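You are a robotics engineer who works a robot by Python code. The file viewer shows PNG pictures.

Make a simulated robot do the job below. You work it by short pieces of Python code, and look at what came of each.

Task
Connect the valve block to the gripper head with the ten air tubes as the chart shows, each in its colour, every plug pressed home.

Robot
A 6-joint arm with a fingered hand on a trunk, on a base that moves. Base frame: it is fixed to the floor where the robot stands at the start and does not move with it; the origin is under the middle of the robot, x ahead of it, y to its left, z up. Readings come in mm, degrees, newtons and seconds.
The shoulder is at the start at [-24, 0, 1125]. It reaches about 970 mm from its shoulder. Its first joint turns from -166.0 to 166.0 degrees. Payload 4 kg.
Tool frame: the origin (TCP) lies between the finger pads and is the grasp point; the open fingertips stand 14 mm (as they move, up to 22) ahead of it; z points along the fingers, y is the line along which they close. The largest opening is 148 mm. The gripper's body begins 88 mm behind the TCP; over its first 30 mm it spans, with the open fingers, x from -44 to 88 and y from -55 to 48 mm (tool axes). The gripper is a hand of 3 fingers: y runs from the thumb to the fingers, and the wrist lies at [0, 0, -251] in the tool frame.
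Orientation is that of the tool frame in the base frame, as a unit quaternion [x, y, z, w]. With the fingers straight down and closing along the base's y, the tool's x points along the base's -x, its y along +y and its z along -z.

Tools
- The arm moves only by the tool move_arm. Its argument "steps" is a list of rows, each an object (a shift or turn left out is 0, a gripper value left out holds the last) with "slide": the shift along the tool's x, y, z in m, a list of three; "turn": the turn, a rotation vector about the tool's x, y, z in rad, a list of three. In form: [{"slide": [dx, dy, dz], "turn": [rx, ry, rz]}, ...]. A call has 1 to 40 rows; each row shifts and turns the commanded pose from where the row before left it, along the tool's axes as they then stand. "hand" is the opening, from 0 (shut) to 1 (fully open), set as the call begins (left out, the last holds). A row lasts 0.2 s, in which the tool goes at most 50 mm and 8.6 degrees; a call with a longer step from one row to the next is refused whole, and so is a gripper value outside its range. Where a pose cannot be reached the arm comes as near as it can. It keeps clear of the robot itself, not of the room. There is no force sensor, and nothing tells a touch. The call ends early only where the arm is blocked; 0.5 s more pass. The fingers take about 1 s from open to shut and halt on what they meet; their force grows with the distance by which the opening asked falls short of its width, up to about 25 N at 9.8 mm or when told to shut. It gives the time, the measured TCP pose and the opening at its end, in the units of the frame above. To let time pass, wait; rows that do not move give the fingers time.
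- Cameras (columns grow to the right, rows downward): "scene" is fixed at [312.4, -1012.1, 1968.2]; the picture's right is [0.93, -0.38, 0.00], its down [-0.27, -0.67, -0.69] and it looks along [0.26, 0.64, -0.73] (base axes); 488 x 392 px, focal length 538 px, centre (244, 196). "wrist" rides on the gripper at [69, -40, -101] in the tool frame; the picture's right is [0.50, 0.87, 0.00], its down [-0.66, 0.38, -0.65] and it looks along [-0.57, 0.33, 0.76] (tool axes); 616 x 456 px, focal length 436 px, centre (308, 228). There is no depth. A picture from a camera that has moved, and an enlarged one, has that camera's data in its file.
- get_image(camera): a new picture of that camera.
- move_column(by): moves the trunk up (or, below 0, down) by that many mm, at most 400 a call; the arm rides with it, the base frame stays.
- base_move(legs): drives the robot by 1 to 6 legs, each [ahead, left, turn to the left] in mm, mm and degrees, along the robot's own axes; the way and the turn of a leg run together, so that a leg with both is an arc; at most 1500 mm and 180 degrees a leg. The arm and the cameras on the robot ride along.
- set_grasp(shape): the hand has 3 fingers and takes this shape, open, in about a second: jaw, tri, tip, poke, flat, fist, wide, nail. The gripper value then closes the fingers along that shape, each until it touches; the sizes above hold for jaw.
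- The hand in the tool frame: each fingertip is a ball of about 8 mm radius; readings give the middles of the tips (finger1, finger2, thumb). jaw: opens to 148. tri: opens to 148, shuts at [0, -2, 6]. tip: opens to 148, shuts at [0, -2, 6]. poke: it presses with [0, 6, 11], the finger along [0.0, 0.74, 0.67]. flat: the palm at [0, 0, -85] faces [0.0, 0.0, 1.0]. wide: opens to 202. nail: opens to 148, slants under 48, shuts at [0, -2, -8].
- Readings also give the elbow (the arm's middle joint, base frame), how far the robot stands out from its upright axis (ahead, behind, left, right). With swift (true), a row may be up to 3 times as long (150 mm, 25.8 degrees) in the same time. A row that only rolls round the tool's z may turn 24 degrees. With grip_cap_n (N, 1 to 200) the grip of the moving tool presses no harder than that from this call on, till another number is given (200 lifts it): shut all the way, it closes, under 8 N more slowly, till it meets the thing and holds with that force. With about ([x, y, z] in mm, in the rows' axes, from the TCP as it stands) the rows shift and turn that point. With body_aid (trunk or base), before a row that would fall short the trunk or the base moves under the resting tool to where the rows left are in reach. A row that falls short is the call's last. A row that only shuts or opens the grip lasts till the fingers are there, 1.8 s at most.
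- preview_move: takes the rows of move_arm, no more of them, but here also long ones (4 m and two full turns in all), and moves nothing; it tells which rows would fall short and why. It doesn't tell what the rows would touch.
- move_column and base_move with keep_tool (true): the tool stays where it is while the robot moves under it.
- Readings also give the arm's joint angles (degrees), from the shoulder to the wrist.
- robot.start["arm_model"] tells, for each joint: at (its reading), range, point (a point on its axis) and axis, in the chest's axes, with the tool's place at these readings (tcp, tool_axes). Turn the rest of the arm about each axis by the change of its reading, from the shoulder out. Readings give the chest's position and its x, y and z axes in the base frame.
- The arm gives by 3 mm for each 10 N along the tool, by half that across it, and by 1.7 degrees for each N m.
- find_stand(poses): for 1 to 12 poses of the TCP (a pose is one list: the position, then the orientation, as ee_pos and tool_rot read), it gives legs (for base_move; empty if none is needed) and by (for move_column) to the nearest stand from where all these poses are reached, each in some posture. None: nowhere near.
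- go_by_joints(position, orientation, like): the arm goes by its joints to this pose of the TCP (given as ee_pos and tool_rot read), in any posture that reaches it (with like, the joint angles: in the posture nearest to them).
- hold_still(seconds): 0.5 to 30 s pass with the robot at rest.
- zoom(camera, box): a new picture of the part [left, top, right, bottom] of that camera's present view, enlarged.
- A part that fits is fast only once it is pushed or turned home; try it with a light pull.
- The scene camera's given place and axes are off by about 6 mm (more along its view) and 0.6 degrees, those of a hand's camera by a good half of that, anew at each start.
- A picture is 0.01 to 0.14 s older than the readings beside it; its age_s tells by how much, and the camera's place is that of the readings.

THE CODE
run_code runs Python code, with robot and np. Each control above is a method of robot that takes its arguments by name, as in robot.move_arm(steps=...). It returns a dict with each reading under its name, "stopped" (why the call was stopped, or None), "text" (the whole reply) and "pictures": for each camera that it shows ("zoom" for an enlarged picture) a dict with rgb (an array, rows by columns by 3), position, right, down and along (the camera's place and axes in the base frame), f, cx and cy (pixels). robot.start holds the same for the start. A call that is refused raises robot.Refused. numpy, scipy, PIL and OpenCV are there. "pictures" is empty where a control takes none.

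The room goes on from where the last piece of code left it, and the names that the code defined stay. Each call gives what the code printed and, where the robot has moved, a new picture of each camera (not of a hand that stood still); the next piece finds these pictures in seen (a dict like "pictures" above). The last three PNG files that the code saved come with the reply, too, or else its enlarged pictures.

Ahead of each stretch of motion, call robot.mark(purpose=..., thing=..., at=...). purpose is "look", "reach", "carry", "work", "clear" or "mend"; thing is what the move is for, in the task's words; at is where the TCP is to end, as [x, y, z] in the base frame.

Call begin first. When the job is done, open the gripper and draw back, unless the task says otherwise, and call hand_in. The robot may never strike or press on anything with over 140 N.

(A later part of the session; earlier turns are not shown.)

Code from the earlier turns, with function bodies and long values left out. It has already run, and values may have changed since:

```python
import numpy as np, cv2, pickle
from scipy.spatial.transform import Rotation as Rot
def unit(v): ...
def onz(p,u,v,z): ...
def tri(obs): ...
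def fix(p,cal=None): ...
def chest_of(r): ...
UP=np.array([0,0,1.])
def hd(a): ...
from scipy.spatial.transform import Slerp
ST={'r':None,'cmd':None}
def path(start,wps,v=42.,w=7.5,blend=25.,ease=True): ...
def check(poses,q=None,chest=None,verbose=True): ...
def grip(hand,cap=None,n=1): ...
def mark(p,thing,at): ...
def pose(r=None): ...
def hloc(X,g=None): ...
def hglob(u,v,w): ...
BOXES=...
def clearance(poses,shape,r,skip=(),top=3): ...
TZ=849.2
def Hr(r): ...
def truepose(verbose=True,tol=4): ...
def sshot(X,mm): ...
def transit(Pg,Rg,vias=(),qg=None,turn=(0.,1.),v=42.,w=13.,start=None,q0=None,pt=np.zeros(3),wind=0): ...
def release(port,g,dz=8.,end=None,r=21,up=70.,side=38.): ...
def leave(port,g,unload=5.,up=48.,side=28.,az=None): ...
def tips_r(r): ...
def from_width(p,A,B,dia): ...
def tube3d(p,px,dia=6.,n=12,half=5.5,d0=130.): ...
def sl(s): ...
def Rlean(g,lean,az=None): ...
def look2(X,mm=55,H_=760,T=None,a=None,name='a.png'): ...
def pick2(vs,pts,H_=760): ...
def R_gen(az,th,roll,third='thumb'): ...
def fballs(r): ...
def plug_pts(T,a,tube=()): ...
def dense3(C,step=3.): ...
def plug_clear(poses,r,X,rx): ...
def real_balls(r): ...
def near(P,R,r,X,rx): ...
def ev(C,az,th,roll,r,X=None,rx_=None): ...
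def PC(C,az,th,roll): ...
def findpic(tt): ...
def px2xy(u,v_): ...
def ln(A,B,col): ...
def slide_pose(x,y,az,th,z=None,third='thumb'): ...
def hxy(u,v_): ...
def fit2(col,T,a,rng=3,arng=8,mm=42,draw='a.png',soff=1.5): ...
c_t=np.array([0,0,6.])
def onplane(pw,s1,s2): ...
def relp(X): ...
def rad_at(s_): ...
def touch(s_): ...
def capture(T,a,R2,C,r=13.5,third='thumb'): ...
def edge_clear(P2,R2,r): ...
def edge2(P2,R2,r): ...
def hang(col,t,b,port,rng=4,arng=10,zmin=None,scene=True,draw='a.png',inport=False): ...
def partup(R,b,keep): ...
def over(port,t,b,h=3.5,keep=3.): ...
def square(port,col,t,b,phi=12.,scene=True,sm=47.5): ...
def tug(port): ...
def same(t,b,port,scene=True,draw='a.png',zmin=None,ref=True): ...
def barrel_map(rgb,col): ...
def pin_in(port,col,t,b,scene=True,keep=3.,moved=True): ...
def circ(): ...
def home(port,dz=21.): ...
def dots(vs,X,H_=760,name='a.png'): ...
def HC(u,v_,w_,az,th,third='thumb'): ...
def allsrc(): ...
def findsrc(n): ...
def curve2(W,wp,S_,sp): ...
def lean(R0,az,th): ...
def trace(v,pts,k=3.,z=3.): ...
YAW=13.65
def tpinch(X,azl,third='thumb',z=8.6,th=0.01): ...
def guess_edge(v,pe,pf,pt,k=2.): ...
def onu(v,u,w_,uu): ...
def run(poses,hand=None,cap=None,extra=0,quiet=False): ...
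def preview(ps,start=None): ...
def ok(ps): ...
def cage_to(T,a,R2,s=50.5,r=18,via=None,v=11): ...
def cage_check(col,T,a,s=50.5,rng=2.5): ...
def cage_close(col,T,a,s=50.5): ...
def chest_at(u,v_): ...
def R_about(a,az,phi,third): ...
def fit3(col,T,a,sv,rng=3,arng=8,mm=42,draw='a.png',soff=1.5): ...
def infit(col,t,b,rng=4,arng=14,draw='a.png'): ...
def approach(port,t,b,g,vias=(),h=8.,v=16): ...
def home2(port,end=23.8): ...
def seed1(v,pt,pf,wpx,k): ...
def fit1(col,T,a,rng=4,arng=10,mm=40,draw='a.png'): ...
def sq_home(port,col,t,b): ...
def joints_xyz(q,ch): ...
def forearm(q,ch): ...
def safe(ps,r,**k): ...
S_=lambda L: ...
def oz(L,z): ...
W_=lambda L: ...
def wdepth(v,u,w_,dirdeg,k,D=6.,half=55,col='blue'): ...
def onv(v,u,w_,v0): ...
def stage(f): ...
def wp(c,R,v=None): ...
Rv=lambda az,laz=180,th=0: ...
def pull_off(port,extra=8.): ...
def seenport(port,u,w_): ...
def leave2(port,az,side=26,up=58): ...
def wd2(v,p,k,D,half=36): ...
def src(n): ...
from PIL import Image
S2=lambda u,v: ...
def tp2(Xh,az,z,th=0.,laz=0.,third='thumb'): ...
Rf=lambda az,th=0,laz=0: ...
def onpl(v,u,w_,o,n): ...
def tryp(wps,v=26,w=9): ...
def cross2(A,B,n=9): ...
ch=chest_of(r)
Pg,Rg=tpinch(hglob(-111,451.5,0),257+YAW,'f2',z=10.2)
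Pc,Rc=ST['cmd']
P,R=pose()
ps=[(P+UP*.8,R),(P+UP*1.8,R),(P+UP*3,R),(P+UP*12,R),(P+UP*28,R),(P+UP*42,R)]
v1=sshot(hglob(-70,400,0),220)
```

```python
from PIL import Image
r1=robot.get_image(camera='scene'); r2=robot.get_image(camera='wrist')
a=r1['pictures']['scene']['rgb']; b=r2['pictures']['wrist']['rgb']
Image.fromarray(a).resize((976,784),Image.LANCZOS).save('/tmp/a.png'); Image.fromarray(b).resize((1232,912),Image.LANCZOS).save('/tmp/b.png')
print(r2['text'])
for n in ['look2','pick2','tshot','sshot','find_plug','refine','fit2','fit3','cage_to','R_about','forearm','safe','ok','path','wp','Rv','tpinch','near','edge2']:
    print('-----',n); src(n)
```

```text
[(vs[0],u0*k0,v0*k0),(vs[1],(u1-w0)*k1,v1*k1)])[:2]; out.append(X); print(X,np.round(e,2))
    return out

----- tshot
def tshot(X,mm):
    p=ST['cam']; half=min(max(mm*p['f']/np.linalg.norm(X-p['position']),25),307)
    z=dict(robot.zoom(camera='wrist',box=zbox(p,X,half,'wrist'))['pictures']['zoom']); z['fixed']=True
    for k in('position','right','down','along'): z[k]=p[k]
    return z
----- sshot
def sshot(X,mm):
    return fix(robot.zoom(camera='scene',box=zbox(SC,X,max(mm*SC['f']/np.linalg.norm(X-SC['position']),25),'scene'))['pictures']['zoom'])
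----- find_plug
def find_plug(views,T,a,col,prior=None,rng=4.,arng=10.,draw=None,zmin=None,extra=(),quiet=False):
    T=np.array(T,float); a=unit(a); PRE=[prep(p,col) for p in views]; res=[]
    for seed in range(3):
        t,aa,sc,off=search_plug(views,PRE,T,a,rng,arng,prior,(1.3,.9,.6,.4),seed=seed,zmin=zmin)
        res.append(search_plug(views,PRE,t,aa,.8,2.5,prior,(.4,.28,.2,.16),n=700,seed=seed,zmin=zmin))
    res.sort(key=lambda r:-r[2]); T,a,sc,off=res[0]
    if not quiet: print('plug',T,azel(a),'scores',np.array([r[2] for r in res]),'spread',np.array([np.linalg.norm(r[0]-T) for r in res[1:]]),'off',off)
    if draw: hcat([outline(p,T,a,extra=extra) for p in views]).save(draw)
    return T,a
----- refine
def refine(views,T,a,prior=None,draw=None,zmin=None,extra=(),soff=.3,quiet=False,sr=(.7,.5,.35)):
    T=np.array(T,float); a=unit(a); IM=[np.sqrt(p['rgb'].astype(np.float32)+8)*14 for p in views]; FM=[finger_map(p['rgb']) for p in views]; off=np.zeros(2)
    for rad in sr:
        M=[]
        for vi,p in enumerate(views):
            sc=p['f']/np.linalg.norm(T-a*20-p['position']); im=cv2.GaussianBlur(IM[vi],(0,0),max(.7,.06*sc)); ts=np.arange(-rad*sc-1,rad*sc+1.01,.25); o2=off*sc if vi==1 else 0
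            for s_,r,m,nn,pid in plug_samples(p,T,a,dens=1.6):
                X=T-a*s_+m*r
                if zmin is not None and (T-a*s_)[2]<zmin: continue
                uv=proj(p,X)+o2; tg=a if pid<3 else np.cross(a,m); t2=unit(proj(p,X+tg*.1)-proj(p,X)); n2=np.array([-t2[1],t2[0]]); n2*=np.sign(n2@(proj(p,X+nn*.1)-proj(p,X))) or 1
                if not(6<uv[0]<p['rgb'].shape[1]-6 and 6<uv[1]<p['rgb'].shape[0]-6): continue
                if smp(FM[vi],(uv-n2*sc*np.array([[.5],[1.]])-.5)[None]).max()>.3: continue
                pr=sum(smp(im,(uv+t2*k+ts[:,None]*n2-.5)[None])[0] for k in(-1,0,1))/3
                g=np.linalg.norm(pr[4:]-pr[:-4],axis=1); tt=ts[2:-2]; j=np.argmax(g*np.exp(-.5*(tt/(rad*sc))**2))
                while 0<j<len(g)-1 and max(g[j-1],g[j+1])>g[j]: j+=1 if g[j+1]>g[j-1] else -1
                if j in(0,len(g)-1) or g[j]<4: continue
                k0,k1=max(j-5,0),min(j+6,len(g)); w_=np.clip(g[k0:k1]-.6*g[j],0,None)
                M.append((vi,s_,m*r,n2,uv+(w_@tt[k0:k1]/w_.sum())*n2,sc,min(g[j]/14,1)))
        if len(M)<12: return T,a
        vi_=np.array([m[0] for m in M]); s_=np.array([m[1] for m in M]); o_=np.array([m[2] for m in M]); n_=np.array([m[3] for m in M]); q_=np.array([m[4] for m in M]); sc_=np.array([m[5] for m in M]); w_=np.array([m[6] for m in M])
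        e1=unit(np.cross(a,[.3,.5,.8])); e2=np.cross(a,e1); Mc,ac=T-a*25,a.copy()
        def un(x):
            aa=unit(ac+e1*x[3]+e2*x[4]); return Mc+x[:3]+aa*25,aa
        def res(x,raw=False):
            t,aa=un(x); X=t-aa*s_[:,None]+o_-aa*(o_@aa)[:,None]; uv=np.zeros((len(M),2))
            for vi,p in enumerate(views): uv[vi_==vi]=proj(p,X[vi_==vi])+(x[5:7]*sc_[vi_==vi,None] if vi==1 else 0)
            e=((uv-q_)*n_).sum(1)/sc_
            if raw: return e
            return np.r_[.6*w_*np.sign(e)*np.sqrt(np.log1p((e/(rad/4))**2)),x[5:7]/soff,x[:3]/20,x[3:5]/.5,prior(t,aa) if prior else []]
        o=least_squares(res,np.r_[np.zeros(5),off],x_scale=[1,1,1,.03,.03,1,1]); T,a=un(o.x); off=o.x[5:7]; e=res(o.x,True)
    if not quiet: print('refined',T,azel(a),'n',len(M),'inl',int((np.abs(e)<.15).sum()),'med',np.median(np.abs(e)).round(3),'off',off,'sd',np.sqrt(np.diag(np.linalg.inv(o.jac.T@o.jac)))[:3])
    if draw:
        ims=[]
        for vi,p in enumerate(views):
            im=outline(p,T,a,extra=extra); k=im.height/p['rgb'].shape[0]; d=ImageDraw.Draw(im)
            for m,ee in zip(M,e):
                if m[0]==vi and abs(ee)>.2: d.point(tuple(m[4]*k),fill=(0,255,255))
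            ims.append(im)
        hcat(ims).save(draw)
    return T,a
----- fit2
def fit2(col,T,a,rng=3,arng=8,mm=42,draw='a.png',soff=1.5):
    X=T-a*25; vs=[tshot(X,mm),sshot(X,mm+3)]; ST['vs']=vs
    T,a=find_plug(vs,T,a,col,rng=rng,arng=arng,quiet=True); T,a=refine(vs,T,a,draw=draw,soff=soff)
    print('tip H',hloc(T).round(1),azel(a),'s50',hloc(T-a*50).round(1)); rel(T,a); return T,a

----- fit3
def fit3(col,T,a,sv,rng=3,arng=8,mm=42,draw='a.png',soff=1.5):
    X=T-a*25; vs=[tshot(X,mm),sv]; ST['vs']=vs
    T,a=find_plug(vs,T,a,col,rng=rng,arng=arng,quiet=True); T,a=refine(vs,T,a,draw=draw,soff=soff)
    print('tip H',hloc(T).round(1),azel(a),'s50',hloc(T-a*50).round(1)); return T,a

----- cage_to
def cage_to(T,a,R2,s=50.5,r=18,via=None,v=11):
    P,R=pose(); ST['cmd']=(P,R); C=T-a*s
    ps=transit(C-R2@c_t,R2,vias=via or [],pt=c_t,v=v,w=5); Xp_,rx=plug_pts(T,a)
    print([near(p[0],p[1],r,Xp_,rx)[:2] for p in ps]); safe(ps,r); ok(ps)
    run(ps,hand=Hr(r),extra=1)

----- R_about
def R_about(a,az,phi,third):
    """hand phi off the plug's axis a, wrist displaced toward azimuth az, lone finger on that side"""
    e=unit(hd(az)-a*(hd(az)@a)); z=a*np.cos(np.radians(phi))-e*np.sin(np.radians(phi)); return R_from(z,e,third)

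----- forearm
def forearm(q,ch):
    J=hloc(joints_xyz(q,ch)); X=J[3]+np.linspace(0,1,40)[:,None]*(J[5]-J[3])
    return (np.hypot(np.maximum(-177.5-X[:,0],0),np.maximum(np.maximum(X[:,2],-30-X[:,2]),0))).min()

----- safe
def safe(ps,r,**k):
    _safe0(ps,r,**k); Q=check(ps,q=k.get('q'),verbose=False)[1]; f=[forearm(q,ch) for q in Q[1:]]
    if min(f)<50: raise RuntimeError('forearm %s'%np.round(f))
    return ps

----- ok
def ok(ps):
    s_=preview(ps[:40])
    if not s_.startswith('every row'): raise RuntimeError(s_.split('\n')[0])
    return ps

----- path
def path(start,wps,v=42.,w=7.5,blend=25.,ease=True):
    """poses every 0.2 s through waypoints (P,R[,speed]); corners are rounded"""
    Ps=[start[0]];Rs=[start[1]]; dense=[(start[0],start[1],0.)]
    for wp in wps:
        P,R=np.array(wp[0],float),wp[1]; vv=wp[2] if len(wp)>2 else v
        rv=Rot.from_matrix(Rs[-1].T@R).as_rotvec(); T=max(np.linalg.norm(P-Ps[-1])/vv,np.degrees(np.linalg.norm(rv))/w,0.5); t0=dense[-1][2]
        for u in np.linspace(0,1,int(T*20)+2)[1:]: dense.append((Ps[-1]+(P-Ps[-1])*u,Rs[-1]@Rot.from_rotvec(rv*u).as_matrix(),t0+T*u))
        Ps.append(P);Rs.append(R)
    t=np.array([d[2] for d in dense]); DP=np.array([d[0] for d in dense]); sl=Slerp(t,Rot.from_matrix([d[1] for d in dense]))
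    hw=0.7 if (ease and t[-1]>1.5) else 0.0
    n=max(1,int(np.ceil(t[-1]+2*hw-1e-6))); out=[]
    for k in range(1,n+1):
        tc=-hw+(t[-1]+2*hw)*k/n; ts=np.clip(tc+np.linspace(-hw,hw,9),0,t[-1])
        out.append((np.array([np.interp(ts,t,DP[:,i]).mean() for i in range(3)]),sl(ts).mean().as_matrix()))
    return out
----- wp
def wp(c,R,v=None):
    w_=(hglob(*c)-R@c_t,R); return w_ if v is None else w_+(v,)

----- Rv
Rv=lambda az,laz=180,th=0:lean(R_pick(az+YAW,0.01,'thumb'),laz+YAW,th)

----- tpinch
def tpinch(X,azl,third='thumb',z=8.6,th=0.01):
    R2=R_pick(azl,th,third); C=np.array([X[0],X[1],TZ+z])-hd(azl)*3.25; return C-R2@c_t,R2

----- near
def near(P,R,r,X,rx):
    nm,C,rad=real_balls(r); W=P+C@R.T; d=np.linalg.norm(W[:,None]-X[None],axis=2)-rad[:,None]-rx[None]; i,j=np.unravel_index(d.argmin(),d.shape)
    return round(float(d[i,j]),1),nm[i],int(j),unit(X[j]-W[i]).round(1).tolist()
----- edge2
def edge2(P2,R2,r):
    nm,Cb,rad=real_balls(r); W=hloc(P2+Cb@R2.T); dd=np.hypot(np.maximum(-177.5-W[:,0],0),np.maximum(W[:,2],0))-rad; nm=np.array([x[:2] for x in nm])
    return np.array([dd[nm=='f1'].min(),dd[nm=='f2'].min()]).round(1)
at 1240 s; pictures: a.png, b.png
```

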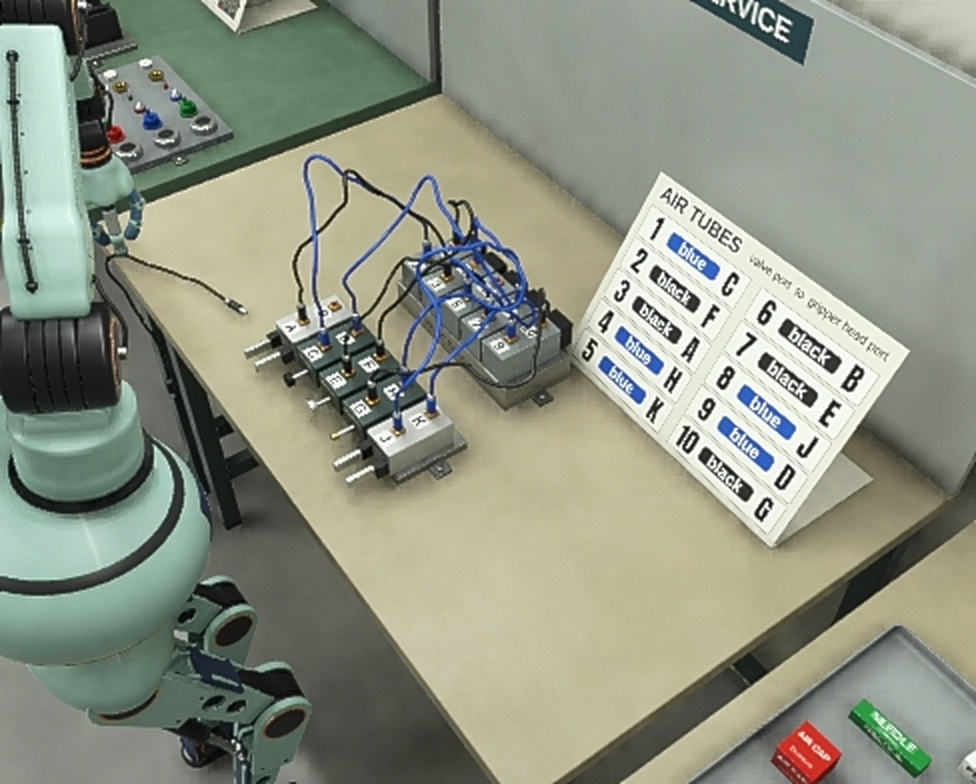

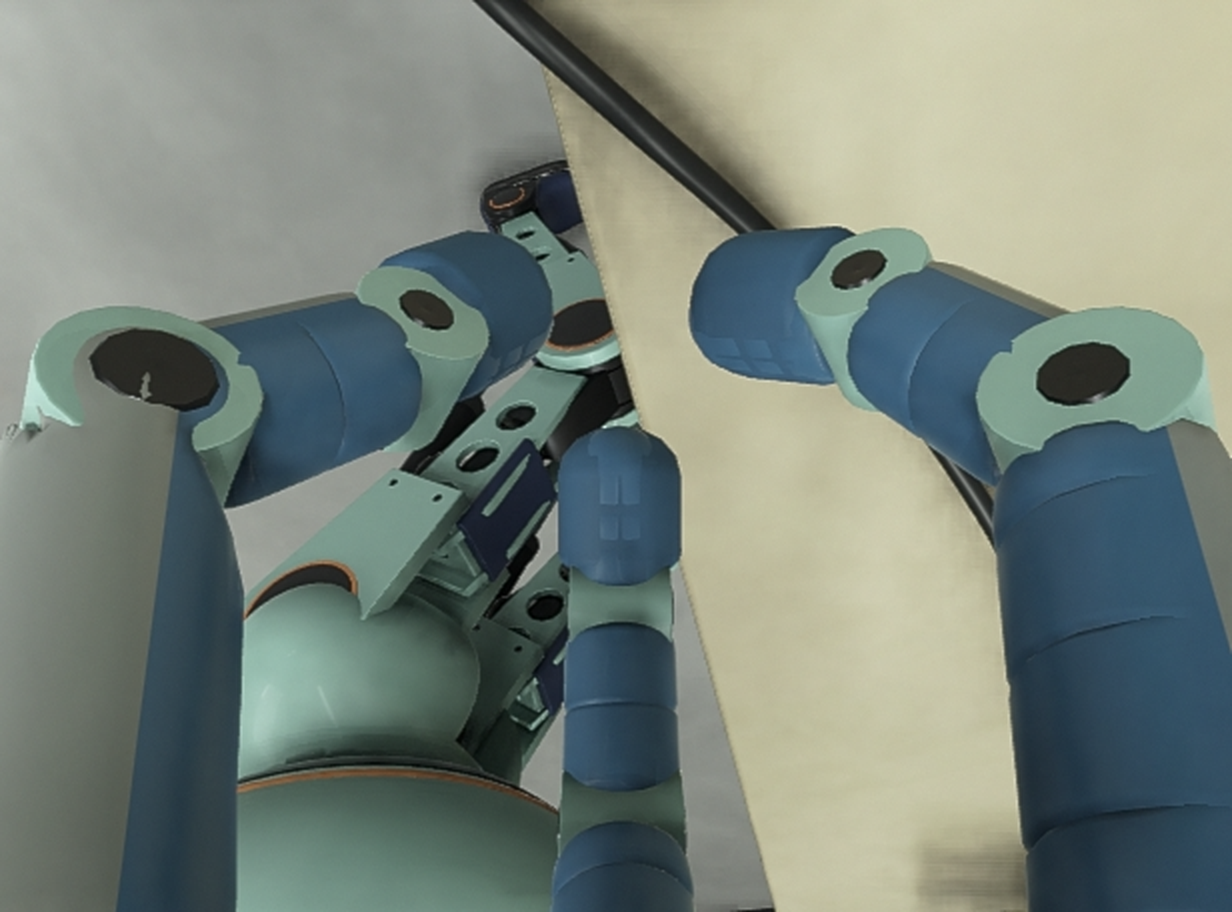

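```python
print(ST.keys())
z1=fix(robot.zoom(camera='scene',box=[40,110,140,210])['pictures']['zoom'])
Image.fromarray(z1['rgb']).resize((1000,1000),Image.LANCZOS).save('/tmp/a.png')
z2=fix(robot.zoom(camera='scene',box=[60,165,130,265])['pictures']['zoom'])
im=Image.fromarray((np.clip((z2['rgb']/255.)**.55,0,1)*255).astype(np.uint8)); im.resize((700,1000),Image.LANCZOS).save('/tmp/b.png')
print(z1['rgb'].shape,z2['rgb'].shape)
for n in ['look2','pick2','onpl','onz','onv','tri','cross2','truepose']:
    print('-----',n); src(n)
```

```text
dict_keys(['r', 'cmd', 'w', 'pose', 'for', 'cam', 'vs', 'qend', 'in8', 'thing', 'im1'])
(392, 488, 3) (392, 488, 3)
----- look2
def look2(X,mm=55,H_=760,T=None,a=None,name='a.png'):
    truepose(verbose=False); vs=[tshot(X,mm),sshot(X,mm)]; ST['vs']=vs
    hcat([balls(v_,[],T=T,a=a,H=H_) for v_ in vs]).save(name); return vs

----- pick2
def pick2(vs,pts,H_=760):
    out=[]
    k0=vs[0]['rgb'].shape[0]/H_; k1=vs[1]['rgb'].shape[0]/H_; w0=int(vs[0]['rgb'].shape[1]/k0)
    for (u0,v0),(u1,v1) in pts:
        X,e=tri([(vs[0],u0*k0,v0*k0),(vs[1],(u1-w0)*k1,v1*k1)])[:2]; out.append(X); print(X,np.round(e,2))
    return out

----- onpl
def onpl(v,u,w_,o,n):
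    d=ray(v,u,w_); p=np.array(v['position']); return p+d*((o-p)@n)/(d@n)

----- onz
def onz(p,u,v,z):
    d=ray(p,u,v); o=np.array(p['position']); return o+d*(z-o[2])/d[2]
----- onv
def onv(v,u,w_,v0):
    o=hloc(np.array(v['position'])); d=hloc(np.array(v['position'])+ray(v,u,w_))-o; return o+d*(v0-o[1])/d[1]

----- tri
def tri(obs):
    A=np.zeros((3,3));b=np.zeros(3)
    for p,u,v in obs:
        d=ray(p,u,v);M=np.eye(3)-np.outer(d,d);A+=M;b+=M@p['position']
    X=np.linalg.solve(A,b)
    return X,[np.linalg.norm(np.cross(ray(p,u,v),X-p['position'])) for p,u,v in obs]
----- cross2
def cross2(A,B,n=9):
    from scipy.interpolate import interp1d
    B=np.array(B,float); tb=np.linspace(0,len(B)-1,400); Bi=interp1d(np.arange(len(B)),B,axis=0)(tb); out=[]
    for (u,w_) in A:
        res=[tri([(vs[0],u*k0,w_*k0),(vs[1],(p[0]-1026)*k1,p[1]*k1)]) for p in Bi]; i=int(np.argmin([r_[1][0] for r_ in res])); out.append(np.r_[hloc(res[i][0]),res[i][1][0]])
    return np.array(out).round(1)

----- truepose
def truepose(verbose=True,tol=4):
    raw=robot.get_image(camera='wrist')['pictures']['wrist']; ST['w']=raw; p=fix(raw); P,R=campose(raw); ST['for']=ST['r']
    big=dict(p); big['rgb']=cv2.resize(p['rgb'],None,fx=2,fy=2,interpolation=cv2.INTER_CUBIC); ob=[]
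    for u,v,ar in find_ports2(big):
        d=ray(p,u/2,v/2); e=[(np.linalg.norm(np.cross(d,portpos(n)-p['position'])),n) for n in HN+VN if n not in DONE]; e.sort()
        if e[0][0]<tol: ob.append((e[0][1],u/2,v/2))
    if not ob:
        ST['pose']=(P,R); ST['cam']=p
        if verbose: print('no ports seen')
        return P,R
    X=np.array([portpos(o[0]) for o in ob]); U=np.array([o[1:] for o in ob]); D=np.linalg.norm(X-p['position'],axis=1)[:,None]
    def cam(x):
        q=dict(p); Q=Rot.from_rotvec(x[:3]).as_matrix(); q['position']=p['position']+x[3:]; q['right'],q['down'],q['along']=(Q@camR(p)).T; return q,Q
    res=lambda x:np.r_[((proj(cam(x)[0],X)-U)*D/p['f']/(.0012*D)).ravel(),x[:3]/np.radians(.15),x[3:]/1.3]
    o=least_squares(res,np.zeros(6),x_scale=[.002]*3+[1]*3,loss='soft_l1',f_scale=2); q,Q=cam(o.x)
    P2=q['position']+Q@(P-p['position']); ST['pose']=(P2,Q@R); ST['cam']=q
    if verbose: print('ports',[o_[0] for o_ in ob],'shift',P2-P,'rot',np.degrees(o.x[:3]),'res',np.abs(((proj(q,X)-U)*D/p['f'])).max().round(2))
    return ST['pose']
at 1242 s; pictures: a.png, b.png
```

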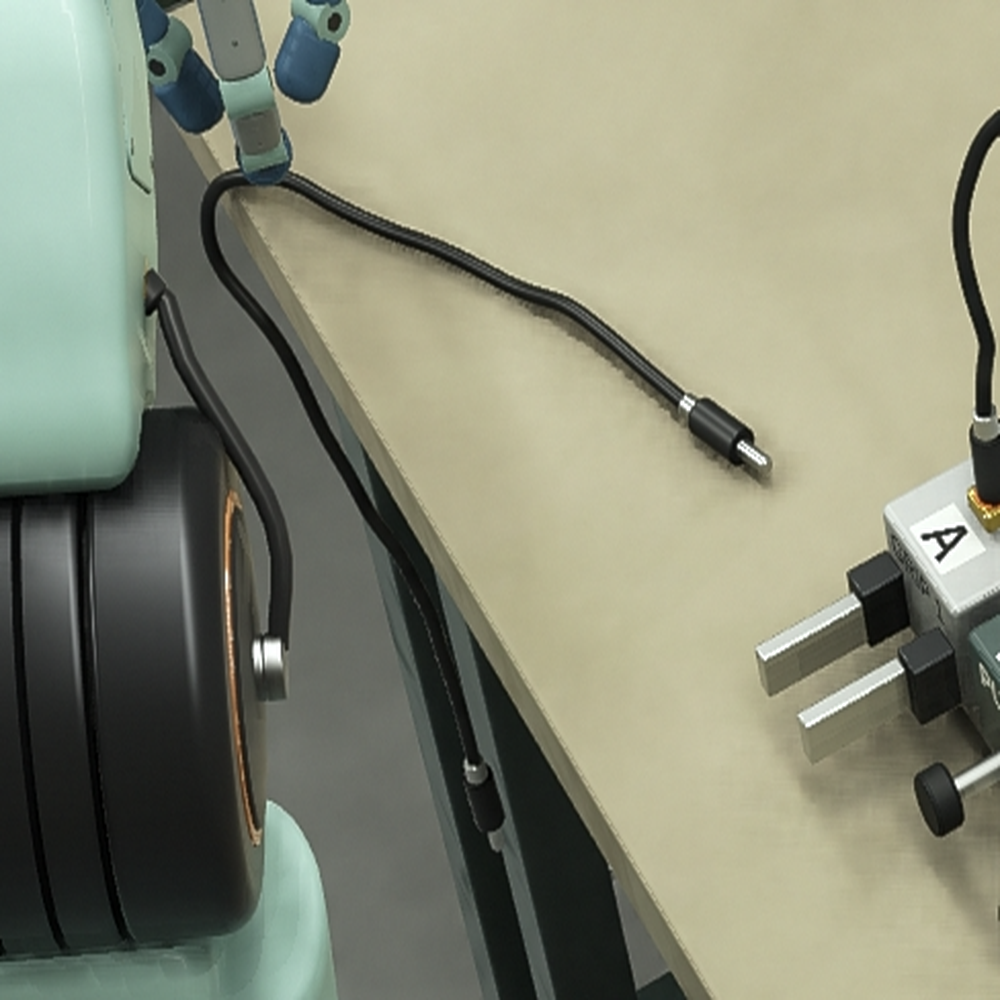

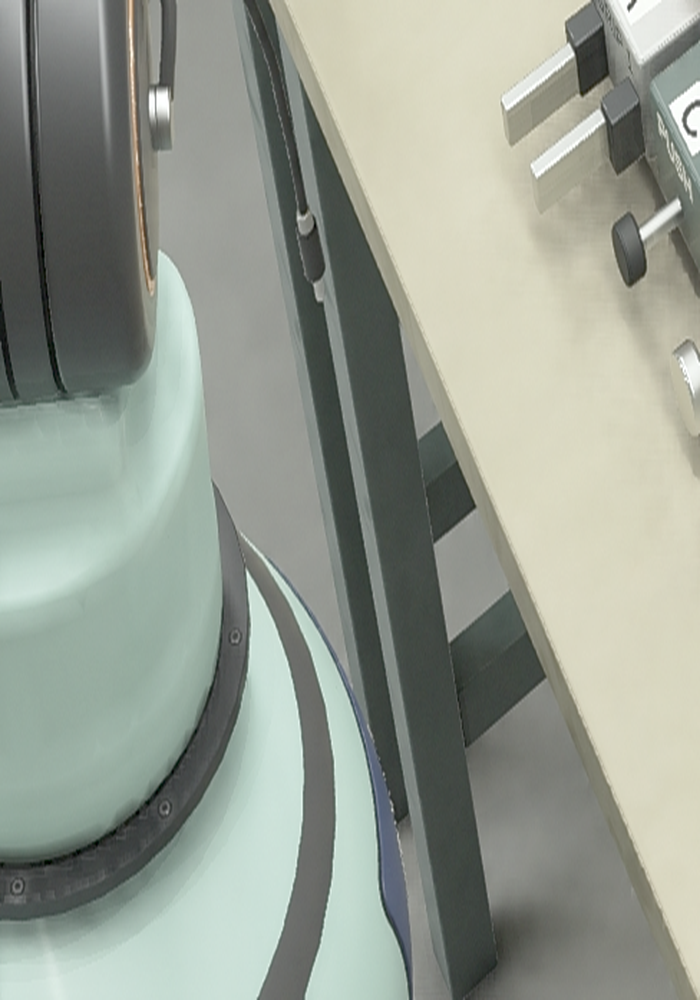

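```python
import time
zA=fix(robot.zoom(camera='scene',box=[30,110,155,210])['pictures']['zoom'])
time.sleep(2.5)
zB=fix(robot.zoom(camera='scene',box=[30,110,155,210])['pictures']['zoom'])
print(zA['rgb'].shape, np.abs(cv2.GaussianBlur(zA['rgb'].astype(np.float32)-zB['rgb'],(0,0),2)).max())
Image.fromarray(zB['rgb']).resize((488*3,392*3),Image.LANCZOS).save('/tmp/a.png')
print(hloc(np.array(zB['position'])))
```

```text
(392, 488, 3) 1.3588058
[-469.36 -948.94 1121.94]
at 1242 s; pictures: a.png
```

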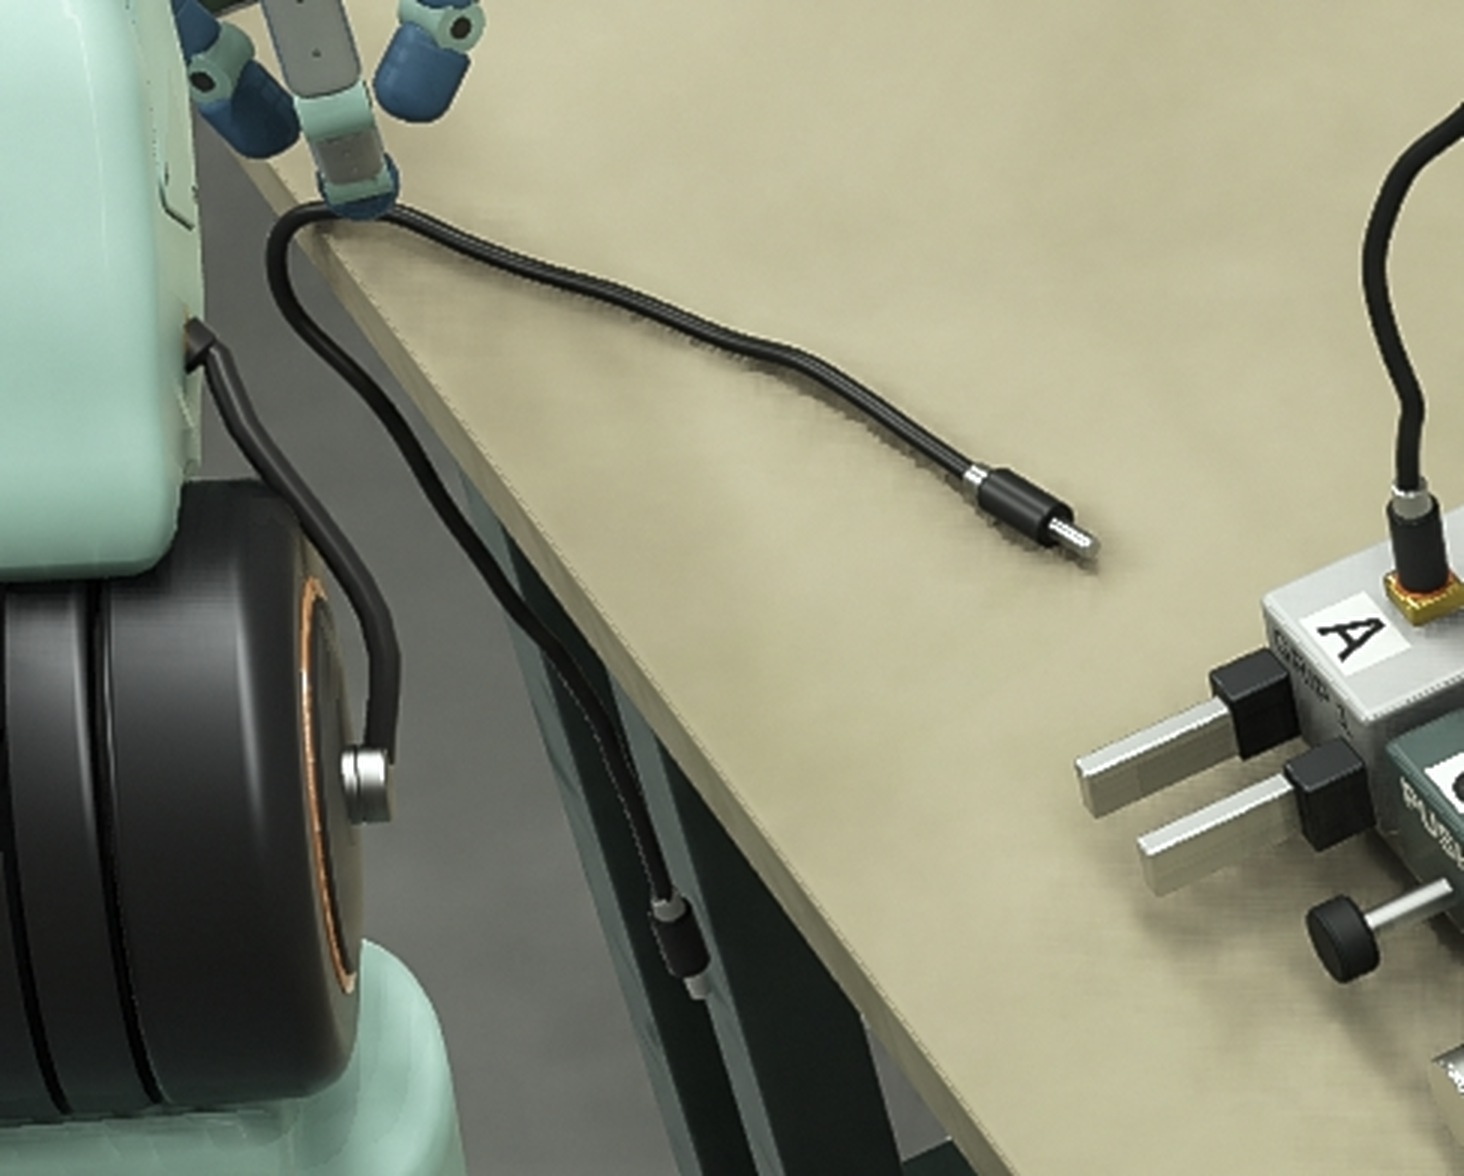

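```python
pts=[(1095,548),(975,478),(880,405),(790,355),(700,328),(600,288),(500,258),(400,212),(320,213)]
X=np.array([hloc(onz(zB,u/3,v/3,TZ+(6.5 if i<2 else 3.5))) for i,(u,v) in enumerate(pts)]); print(X.round(1)); print('len',np.linalg.norm(np.diff(X,axis=0),axis=1).sum())
for v0 in (340,360,380,400,420,440,460):
    a_=onv(zB,667/3,905/3,v0); b_=onv(zB,700/3,997/3,v0-8); print(v0,a_.round(),b_.round(), round(np.linalg.norm(a_-np.array([-195,490,-15]))))
for (u,v) in [(278,260),(310,330),(400,430),(470,540),(560,660),(630,780)]:
    print([onv(zB,u/3,v/3,v0).round().tolist() for v0 in (420,450,480)])
```

```text
[[ -65.5  247.     6.5]
 [ -78.9  289.6    6.5]
 [ -85.7  334.     3.5]
 [ -96.6  366.5    3.5]
 [-111.7  390.7    3.5]
 [-126.9  421.8    3.5]
 [-144.   449.3    3.5]
 [-158.6  483.6    3.5]
 [-176.7  495.9    3.5]]
len 278.6393019475215
340 [-176.  340. -139.] [-177.  332. -169.] 196
360 [-172.  360. -159.] [-172.  352. -189.] 195
380 [-167.  380. -178.] [-168.  372. -210.] 199
400 [-163.  400. -198.] [-163.  392. -230.] 206
420 [-158.  420. -217.] [-158.  412. -250.] 217
440 [-154.  440. -237.] [-154.  432. -270.] 231
460 [-149.  460. -257.] [-149.  452. -290.] 248
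[[-206.0, 420.0, 53.0], [-200.0, 450.0, 30.0], [-194.0, 480.0, 6.0]]
[[-204.0, 420.0, 28.0], [-198.0, 450.0, 4.0], [-192.0, 480.0, -20.0]]
[[-190.0, 420.0, -14.0], [-183.0, 450.0, -39.0], [-177.0, 480.0, -64.0]]
[[-181.0, 420.0, -59.0], [-174.0, 450.0, -85.0], [-168.0, 480.0, -111.0]]
[[-167.0, 420.0, -113.0], [-160.0, 450.0, -140.0], [-154.0, 480.0, -167.0]]
[[-158.0, 420.0, -166.0], [-151.0, 450.0, -194.0], [-144.0, 480.0, -222.0]]
at 1242 s; pictures: none, as the robot has not moved
```

```python
hv=lambda x:hglob(*x)-hglob(0,0,0)
a0=unit(hv((0.03,-.27,-.96))); C0=hglob(-163,403,-197)
TB=dense3(np.array([hglob(*p) for p in [(-100,370,3),(-144,449,3),(-177,496,4),(-195,485,0),(-193,478,-20),(-180,468,-60),(-171,452,-100),(-164,432,-150),(-163,402,-198),(-163,392,-240)]]))
P,R=pose(); ST['cmd']=(P,R)
for az in (185,200):
    R2=R_about(a0,az+YAW,36,'f1'); e=unit(hd(az+YAW)-a0*(hd(az+YAW)@a0))
    Cs=C0+e*68-a0*30; print('standoff',hloc(Cs).round())
    try:
        ps=transit(Cs-R2@c_t,R2,vias=[hglob(-225,440,62),hglob(-290,415,0),hglob(-280,395,-110)],pt=c_t,v=34,w=11,turn=(.05,.9))
        print([near(p[0],p[1],20,TB,np.full(len(TB),3.))[:2] for p in ps]); safe(ps,20); ok(ps)
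        Q=check(ps,verbose=False)[1]; print([round(forearm(q,ch)) for q in Q]); 
        e_,Q2=check([(C0-R2@c_t,R2)],q=Q[-1]); print(forearm(Q2[-1],ch),clearance([(C0-R2@c_t,R2)],'jaw',18))
    except Exception as ex: print(ex)
print(set(real_balls(20)[0])); print(BOXES)
```

```text
standoff [-232.  405. -169.]
transit rows 25 roll -173.0 end [-90.  70.   0. 104. -72.  48.  29.] min [-94.  30.   0. 104. -72.  35.  29.] max [-68.  70.   0. 119. -11.  48. 120.] step 8.0
[(40.9, 'f10'), (41.7, 'f10'), (44.0, 'f10'), (48.6, 'f10'), (55.2, 'f10'), (54.8, 'f10'), (56.2, 'f10'), (59.9, 'f11'), (66.4, 'f11'), (75.0, 'f11'), (84.7, 'f11'), (88.7, 'f21'), (86.1, 'f22'), (80.8, 'f23'), (75.6, 'f23'), (72.2, 'f23'), (72.5, 'f23'), (75.0, 'f23'), (77.7, 'f23'), (73.3, 'f21'), (65.9, 'f21'), (59.7, 'f20'), (54.6, 'f20'), (51.6, 'f20'), (50.6, 'f20')]
[('table', (45.6, 'f20', 0)), ('bar', (262.0, 'f22', 5)), ('carrier', (270.7, 'f22', 0)), ('plate', (271.7, 'f22', 0))]
would fall short: row 8, 9, 10, 11, 12, 13, 14, 15, 16, 17, 18, 19, 20, 21, 22, 23, 24, 25 (row 8: the arm would meet the robot's body; short by 6.0 mm and 4.0 degrees; another posture of the arm reaches the last pose; with body_aid the robot looks for a place from which the rows are in reach)
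standoff [-228.  389. -164.]
roll 173.0 fails 165.0 [-94.  30.   0. 107. -92.  31. -10.] [-68.  67.   0. 123. -11.  43. 172.]
transit rows 27 roll -187.0 end [-88.  67.   0. 115. -92.  43.  35.] min [-93.  30.   0. 107. -92.  31.  35.] max [-68.  67.   0. 123. -11.  43. 120.] step 7.0
[(40.8, 'f10'), (41.5, 'f10'), (43.3, 'f10'), (46.9, 'f10'), (52.9, 'f10'), (54.8, 'f10'), (55.3, 'f10'), (58.1, 'f10'), (62.8, 'f11'), (70.1, 'f11'), (78.8, 'f11'), (86.3, 'f21'), (86.1, 'f21'), (83.6, 'f22'), (79.4, 'f23'), (75.7, 'f23'), (73.8, 'f23'), (75.0, 'f23'), (79.1, 'f23'), (83.8, 'f23'), (82.1, 'f21'), (75.4, 'f21'), (68.7, 'f20'), (62.1, 'f20'), (57.0, 'f20'), (54.0, 'f20'), (53.0, 'f20')]
[('table', (45.6, 'f20', 0)), ('bar', (239.5, 'cam', 26)), ('plate', (259.0, 'th2', 26)), ('carrier', (264.9, 'cam', 26))]
would fall short: row 9, 10, 11, 12, 13, 14, 15, 16, 17, 18, 19, 20, 21, 22, 23, 24, 25, 26, 27 (row 9: the arm would meet the robot's body; short by 8.0 mm and 6.0 degrees; another posture of the arm reaches the last pose; with body_aid the robot looks for a place from which the rows are in reach)
{'f23', 'f12', 'f13', 'th0', 'f22', 'f20', 'f11', 'th3', 'f10', 'th2', 'f21', 'th1'}
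[('H', 'mod', (-58, 58), (-156, 156), (0, 57)), ('H', 'plate', (-62, 62), (-168, 168), (0, 11)), ('H', 'tabR', (-12, 12), (-190, -165), (0, 7)), ('H', 'tabL', (-12, 12), (165, 190), (0, 7)), ('H', 'knobs', (-100, -57), (-25, 76), (18, 42)), ('H', 'bar', (-116, -76), (109.5, 114.5), (22, 38)), ('H', 'carrier', (-76, -57), (103, 115), (17, 43)), ('H', 'bar', (-116, -76), (141.5, 146.5), (22, 38)), ('H', 'carrier', (-76, -57), (141, 153), (17, 43)), ('H', 'bar', (-116, -76), (-114.5, -109.5), (22, 38)), ('H', 'carrier', (-76, -57), (-115, -103), (17, 43)), ('H', 'bar', (-116, -76), (-146.5, -141.5), (22, 38)), ('H', 'carrier', (-76, -57), (-153, -141), (17, 43)), ('V', 'valve', (-57.5, 82), (-126.5, 126.5), (0, 93.3)), ('V', 'vbase', (-60, 62), (-142, 142), (0, 44)), ('V', 'vtab', (-12, 12), (-164, 164), (0, 7)), ('H', 'table', (-177.5, 420), (-600, 640), (-30, 0)), ('H', 'nozzle', (-97, -57), (-69, -59), (25, 35)), ('V', 'fit1', (np.float64(-33.9965943790169), np.float64(-17.996594379016894)), (np.float64(96.0072772796488), np.float64(112.0072772796488)), (np.float64(92.23685941916142), np.float64(101.23685941916142))), ('V', 'fit2', (np.float64(17.996594379016987), np.float64(33.99659437901698)), (np.float64(96.00727727964883), np.float64(112.00727727964883)), (np.float64(92.23685941916142), np.float64(101.23685941916142))), ('V', 'fit3', (np.float64(-33.99659437901692), np.float64(-17.99659437901692)), (np.float64(44.0036386398244), np.float64(60.0036386398244)), (np.float64(92.23685941916142), np.float64(101.23685941916142))), ('V', 'fit4', (np.float64(17.996594379016962), np.float64(33.99659437901696)), (np.float64(44.00363863982443), np.float64(60.00363863982443)), (np.float64(92.23685941916142), np.float64(101.23685941916142))), ('V', 'fit5', (np.float64(-33.99659437901694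), np.float64(-17.99659437901694)), (np.float64(-8.000000000000014), np.float64(7.999999999999985)), (np.float64(92.23685941916142), np.float64(101.23685941916142))), ('V', 'fit6', (np.float64(17.99659437901694), np.float64(33.99659437901694)), (np.float64(-7.999999999999985), np.float64(8.000000000000014)), (np.float64(92.23685941916142), np.float64(101.23685941916142))), ('V', 'fit7', (np.float64(-33.99659437901696), np.float64(-17.996594379016962)), (np.float64(-60.00363863982443), np.float64(-44.00363863982443)), (np.float64(92.23685941916142), np.float64(101.23685941916142))), ('V', 'fit8', (np.float64(17.99659437901692), np.float64(33.99659437901692)), (np.float64(-60.0036386398244), np.float64(-44.0036386398244)), (np.float64(92.23685941916142), np.float64(101.23685941916142))), ('V', 'fit9', (np.float64(-33.99659437901698), np.float64(-17.996594379016987)), (np.float64(-112.00727727964883), np.float64(-96.00727727964883)), (np.float64(92.23685941916142), np.float64(101.23685941916142))), ('V', 'fit10', (np.float64(17.996594379016894), np.float64(33.9965943790169)), (np.float64(-112.0072772796488), np.float64(-96.0072772796488)), (np.float64(92.23685941916142), np.float64(101.23685941916142))), ('H', 'fitA', (np.float64(-33.9971590942578), np.float64(-17.997159094257803)), (np.float64(120.01756962992579), np.float64(136.0175696299258)), (np.float64(56.22824756139971), np.float64(65.22824756139971))), ('H', 'fitB', (np.float64(17.997159094257825), np.float64(33.997159094257825)), (np.float64(120.01756962992576), np.float64(136.01756962992576)), (np.float64(56.22824756139971), np.float64(65.22824756139971))), ('H', 'fitC', (np.float64(-33.99715909425777), np.float64(-17.997159094257768)), (np.float64(56.00878481496288), np.float64(72.00878481496288)), (np.float64(56.22824756139971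), np.float64(65.22824756139971))), ('H', 'fitD', (np.float64(17.997159094257754), np.float64(33.99715909425775)), (np.float64(56.008784814962894), np.float64(72.0087848149629)), (np.float64(56.22824756139971), np.float64(65.22824756139971))), ('H', 'fitE', (np.float64(-33.99715909425779), np.float64(-17.99715909425779)), (np.float64(-7.999999999999991), np.float64(8.000000000000009)), (np.float64(56.22824756139971), np.float64(65.22824756139971))), ('H', 'fitF', (np.float64(17.99715909425779), np.float64(33.99715909425779)), (np.float64(-8.000000000000009), np.float64(7.999999999999991)), (np.float64(56.22824756139971), np.float64(65.22824756139971))), ('H', 'fitG', (np.float64(-33.99715909425775), np.float64(-17.997159094257754)), (np.float64(-72.0087848149629), np.float64(-56.008784814962894)), (np.float64(56.22824756139971), np.float64(65.22824756139971))), ('H', 'fitH', (np.float64(17.997159094257825), np.float64(33.997159094257825)), (np.float64(-72.0087848149629), np.float64(-56.008784814962894)), (np.float64(56.22824756139971), np.float64(65.22824756139971))), ('H', 'fitJ', (np.float64(-33.99715909425782), np.float64(-17.997159094257817)), (np.float64(-136.01756962992573), np.float64(-120.01756962992573)), (np.float64(56.22824756139971), np.float64(65.22824756139971))), ('H', 'fitK', (np.float64(17.99715909425776), np.float64(33.99715909425776)), (np.float64(-136.01756962992573), np.float64(-120.01756962992573)), (np.float64(56.22824756139971), np.float64(65.22824756139971)))]
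at 1242 s; pictures: scene, wrist
```

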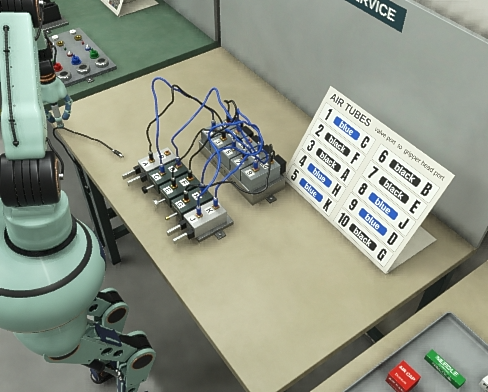

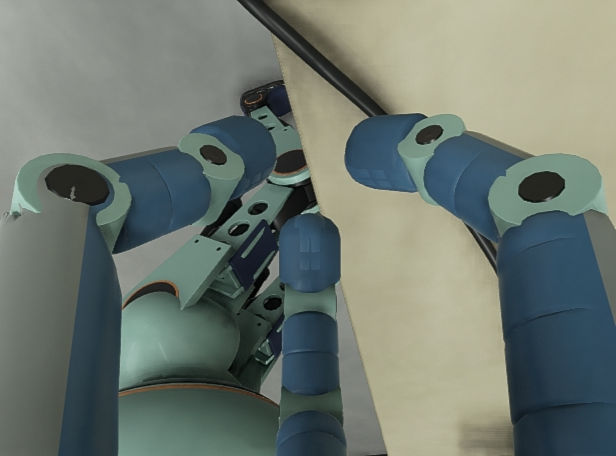

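```python
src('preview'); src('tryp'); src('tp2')
R2=R_about(a0,185+YAW,36,'f1'); e=unit(hd(185+YAW)-a0*(hd(185+YAW)@a0)); Cs=C0+e*68-a0*30
ps=transit(Cs-R2@c_t,R2,vias=[hglob(-225,440,62),hglob(-290,415,0),hglob(-280,395,-110)],pt=c_t,v=34,w=11,turn=(.05,.9))
Q=check(ps,verbose=False)[1]
for i,(p,q) in enumerate(zip(ps,Q[1:])): print(i+1,hloc(p[0]).round(),q.round(),hloc(joints_xyz(q,ch))[[3,5]].round().tolist())
print(ST['r']['text'])
```

```text
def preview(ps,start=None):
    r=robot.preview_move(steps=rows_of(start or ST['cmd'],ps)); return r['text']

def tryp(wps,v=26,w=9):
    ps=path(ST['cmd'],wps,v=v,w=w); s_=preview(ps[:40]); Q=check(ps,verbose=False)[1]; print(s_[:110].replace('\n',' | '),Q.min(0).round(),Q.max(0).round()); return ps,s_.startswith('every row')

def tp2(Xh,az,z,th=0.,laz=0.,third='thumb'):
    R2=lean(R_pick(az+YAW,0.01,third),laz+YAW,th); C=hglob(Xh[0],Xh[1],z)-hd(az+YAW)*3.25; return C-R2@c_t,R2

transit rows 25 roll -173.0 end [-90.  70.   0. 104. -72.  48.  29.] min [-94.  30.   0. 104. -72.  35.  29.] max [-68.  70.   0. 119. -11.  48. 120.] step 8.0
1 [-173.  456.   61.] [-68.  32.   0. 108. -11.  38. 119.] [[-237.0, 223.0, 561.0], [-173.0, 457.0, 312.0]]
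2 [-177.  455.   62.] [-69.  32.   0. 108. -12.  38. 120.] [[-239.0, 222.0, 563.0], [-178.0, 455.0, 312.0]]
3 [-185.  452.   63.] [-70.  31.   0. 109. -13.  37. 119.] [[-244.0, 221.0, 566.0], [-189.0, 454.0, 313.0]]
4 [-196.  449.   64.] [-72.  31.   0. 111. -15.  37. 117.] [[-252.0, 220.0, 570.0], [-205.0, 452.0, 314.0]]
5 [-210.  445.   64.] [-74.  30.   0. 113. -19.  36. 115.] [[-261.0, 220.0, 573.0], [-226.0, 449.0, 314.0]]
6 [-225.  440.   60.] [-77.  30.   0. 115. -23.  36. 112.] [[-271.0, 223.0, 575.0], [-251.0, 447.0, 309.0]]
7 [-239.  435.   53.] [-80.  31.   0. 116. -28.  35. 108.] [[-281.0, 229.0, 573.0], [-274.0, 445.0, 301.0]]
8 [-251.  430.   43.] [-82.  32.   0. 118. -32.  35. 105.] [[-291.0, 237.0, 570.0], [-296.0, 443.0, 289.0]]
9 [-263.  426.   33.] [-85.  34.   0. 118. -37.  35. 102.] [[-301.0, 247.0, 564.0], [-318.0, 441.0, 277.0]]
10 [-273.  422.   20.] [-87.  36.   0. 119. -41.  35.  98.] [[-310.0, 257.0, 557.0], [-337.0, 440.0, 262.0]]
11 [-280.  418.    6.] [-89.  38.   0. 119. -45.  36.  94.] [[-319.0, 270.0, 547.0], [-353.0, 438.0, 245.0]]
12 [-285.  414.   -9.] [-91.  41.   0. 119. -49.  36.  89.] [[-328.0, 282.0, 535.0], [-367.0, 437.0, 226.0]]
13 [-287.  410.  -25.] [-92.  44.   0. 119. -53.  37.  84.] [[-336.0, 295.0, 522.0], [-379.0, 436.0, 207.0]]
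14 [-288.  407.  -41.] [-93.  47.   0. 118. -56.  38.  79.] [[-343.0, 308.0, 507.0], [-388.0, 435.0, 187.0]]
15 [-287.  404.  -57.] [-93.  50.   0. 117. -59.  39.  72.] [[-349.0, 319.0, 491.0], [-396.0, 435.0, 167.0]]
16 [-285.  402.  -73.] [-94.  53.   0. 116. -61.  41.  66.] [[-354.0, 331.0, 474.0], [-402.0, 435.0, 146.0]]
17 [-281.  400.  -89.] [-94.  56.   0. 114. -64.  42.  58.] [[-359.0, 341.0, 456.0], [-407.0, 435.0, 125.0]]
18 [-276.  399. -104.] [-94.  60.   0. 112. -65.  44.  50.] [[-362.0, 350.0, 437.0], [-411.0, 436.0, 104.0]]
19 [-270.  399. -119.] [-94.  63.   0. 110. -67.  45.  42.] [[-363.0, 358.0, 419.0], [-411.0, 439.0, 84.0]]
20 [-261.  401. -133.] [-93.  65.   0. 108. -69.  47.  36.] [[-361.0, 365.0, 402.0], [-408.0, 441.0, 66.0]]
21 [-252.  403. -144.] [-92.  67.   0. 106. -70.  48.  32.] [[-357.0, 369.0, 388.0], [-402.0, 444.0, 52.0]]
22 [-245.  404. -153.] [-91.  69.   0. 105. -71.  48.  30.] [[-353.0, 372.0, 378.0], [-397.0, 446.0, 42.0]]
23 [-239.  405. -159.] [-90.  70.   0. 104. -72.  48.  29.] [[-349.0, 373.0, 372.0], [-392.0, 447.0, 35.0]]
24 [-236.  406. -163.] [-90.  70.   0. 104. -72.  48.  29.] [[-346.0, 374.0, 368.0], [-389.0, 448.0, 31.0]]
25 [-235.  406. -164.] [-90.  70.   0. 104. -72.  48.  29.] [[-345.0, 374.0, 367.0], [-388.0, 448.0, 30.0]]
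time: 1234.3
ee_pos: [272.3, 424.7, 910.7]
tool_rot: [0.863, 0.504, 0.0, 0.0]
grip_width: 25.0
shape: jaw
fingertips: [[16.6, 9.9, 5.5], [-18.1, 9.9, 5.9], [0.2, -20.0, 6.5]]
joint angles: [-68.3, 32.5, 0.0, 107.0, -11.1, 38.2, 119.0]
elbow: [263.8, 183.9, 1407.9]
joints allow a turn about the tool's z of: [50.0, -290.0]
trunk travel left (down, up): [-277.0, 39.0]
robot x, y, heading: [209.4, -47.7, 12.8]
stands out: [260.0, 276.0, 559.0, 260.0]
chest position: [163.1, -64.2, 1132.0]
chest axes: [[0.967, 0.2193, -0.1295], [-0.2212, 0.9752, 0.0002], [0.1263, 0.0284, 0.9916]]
at 1242 s; pictures: none, as the robot has not moved
```

```python
P,R=pose(); ST['cmd']=(P,R)
def probe(wps,v=30,w=10):
    ps=path(ST['cmd'],wps,v=v,w=w); s_=preview(ps[:40]); Q=check(ps,verbose=False)[1]
    import re
    m=re.search(r'\(row (\d+): ([^;]*);',s_)
    if m: i=int(m.group(1)); print('fails row',i,m.group(2),hloc(ps[i-1][0]).round(),Q[i].round())
    else: print('ok',Q[-1].round(), s_[:40])
    return ps
probe([wp((-300,470,80),Rv(160))])
probe([wp((-380,520,80),Rv(160))])
probe([wp((-190,330,120),Rv(137))])
probe([wp((-230,460,70),Rv(160)),wp((-240,480,-150),Rv(200))])
probe([wp((-230,460,70),Rv(160)),wp((-240,440,-50),Rv(220)),wp((-240,400,-170),Rv(280))]);
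```

```text
fails row 5 the arm would meet the robot's body [-290.  469.   84.] [-83.  29.   0. 111. -12.  39. 113.]
fails row 5 the arm would meet the robot's body [-289.  493.   75.] [-83.  33.   0. 107. -12.  40. 121.]
ok [-65.  11.   0. 129. -11.  37. 115.] every row is in reach
fingertips at the 
ok [-74.  59.   0. 101. -23.  19.  74.] every row is in reach
fingertips at the 
ok [-70.  59.   0. 115. -59.   8.  28.] every row is in reach
fingertips at the
at 1242 s; pictures: scene, wrist
```

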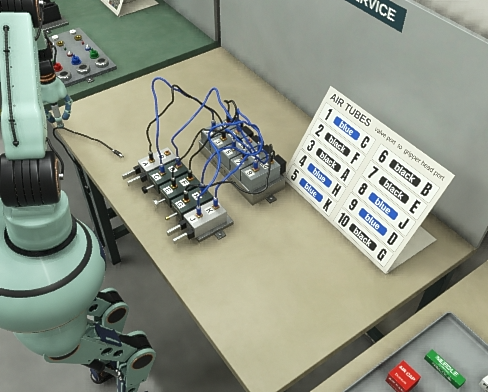

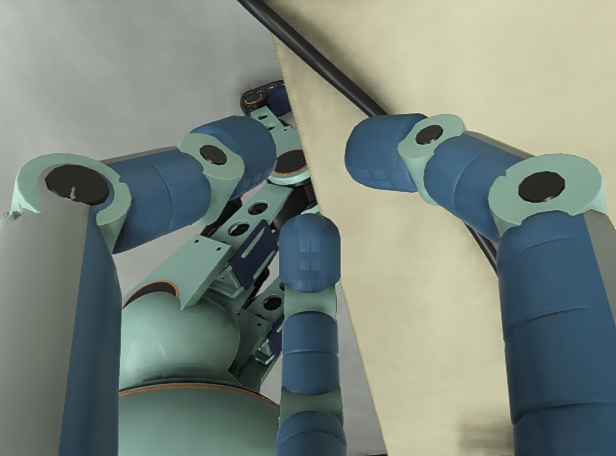

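```python
B0=np.array([209.4,-47.7,0]); print(hloc(B0+UP*TZ).round())
P,R=pose(); Q_=Rot.from_euler('z',18,degrees=True).as_matrix(); Pe=B0+Q_@(P-B0); print(hloc(Pe).round())
mark('mend',ST['thing'],Pe)
r=robot.base_move(legs=[[0,0,18]]); ST['r']=r; ST['cmd']=pose(); ch=chest_of(r); print(r['text'][:900]); print(hloc(pose()[0]).round())
```

```text
[-344.   14.    0.]
[-316.  489.   61.]
time: 1243.0
ee_pos: [126.4, 421.0, 911.0]
tool_rot: [0.776, 0.631, 0.0, 0.0]
grip_width: 25.0
shape: jaw
fingertips: [[16.6, 9.9, 5.5], [-18.1, 9.9, 5.9], [0.2, -20.0, 6.5]]
joint angles: [-68.3, 32.6, 0.0, 107.0, -11.1, 38.2, 119.0]
elbow: [195.0, 186.8, 1412.3]
trunk travel left (down, up): [-277.0, 39.0]
robot x, y, heading: [216.1, -50.9, 30.3]
stands out: [260.0, 276.0, 560.0, 260.0]
chest position: [168.9, -79.3, 1131.2]
chest axes: [[0.8558, 0.5008, -0.1297], [-0.5051, 0.8631, -0.0001], [0.1119, 0.0656, 0.9915]]
[-315.  487.   60.]
at 1243 s; pictures: scene, wrist
```

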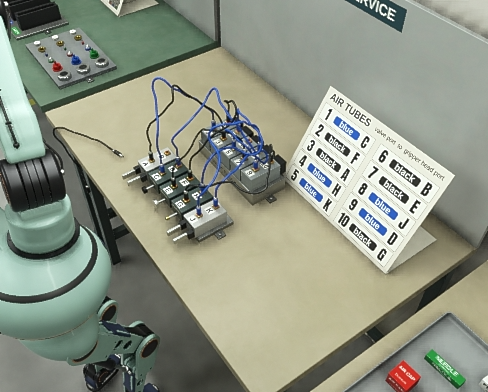

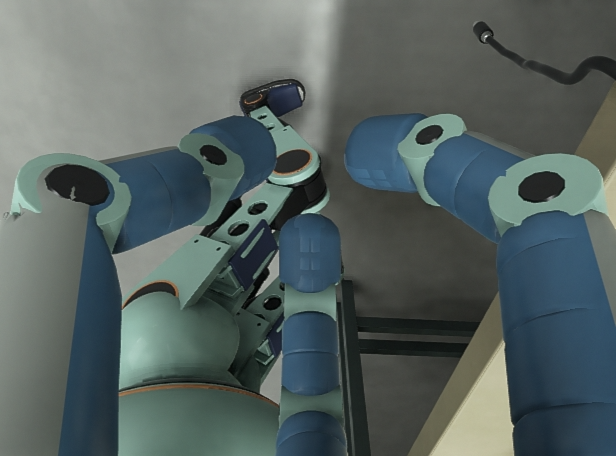

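```python
truepose(verbose=False); p=ST['cam']
z=dict(robot.zoom(camera='wrist',box=[456,0,616,118])['pictures']['zoom']); z['fixed']=True
for k in('position','right','down','along'): z[k]=p[k]
Image.fromarray((np.clip((z['rgb']/255.)**.6,0,1)*255).astype(np.uint8)).resize((1232,912),Image.LANCZOS).save('/tmp/a.png'); zW=z
X,e=tri([(p,489,38),(zB,667/3,905/3)]); print(hloc(X),e)
print(hloc(joints_xyz(np.array(ST['r']['joint angles']),ch))[:2].round())
```

```text
[-150.32  449.1  -245.25] [np.float64(1.331083634694335), np.float64(1.3310836346943304)]
[[-383.   -5.  112.]
 [-362.    2.  278.]]
at 1243 s; pictures: a.png
```

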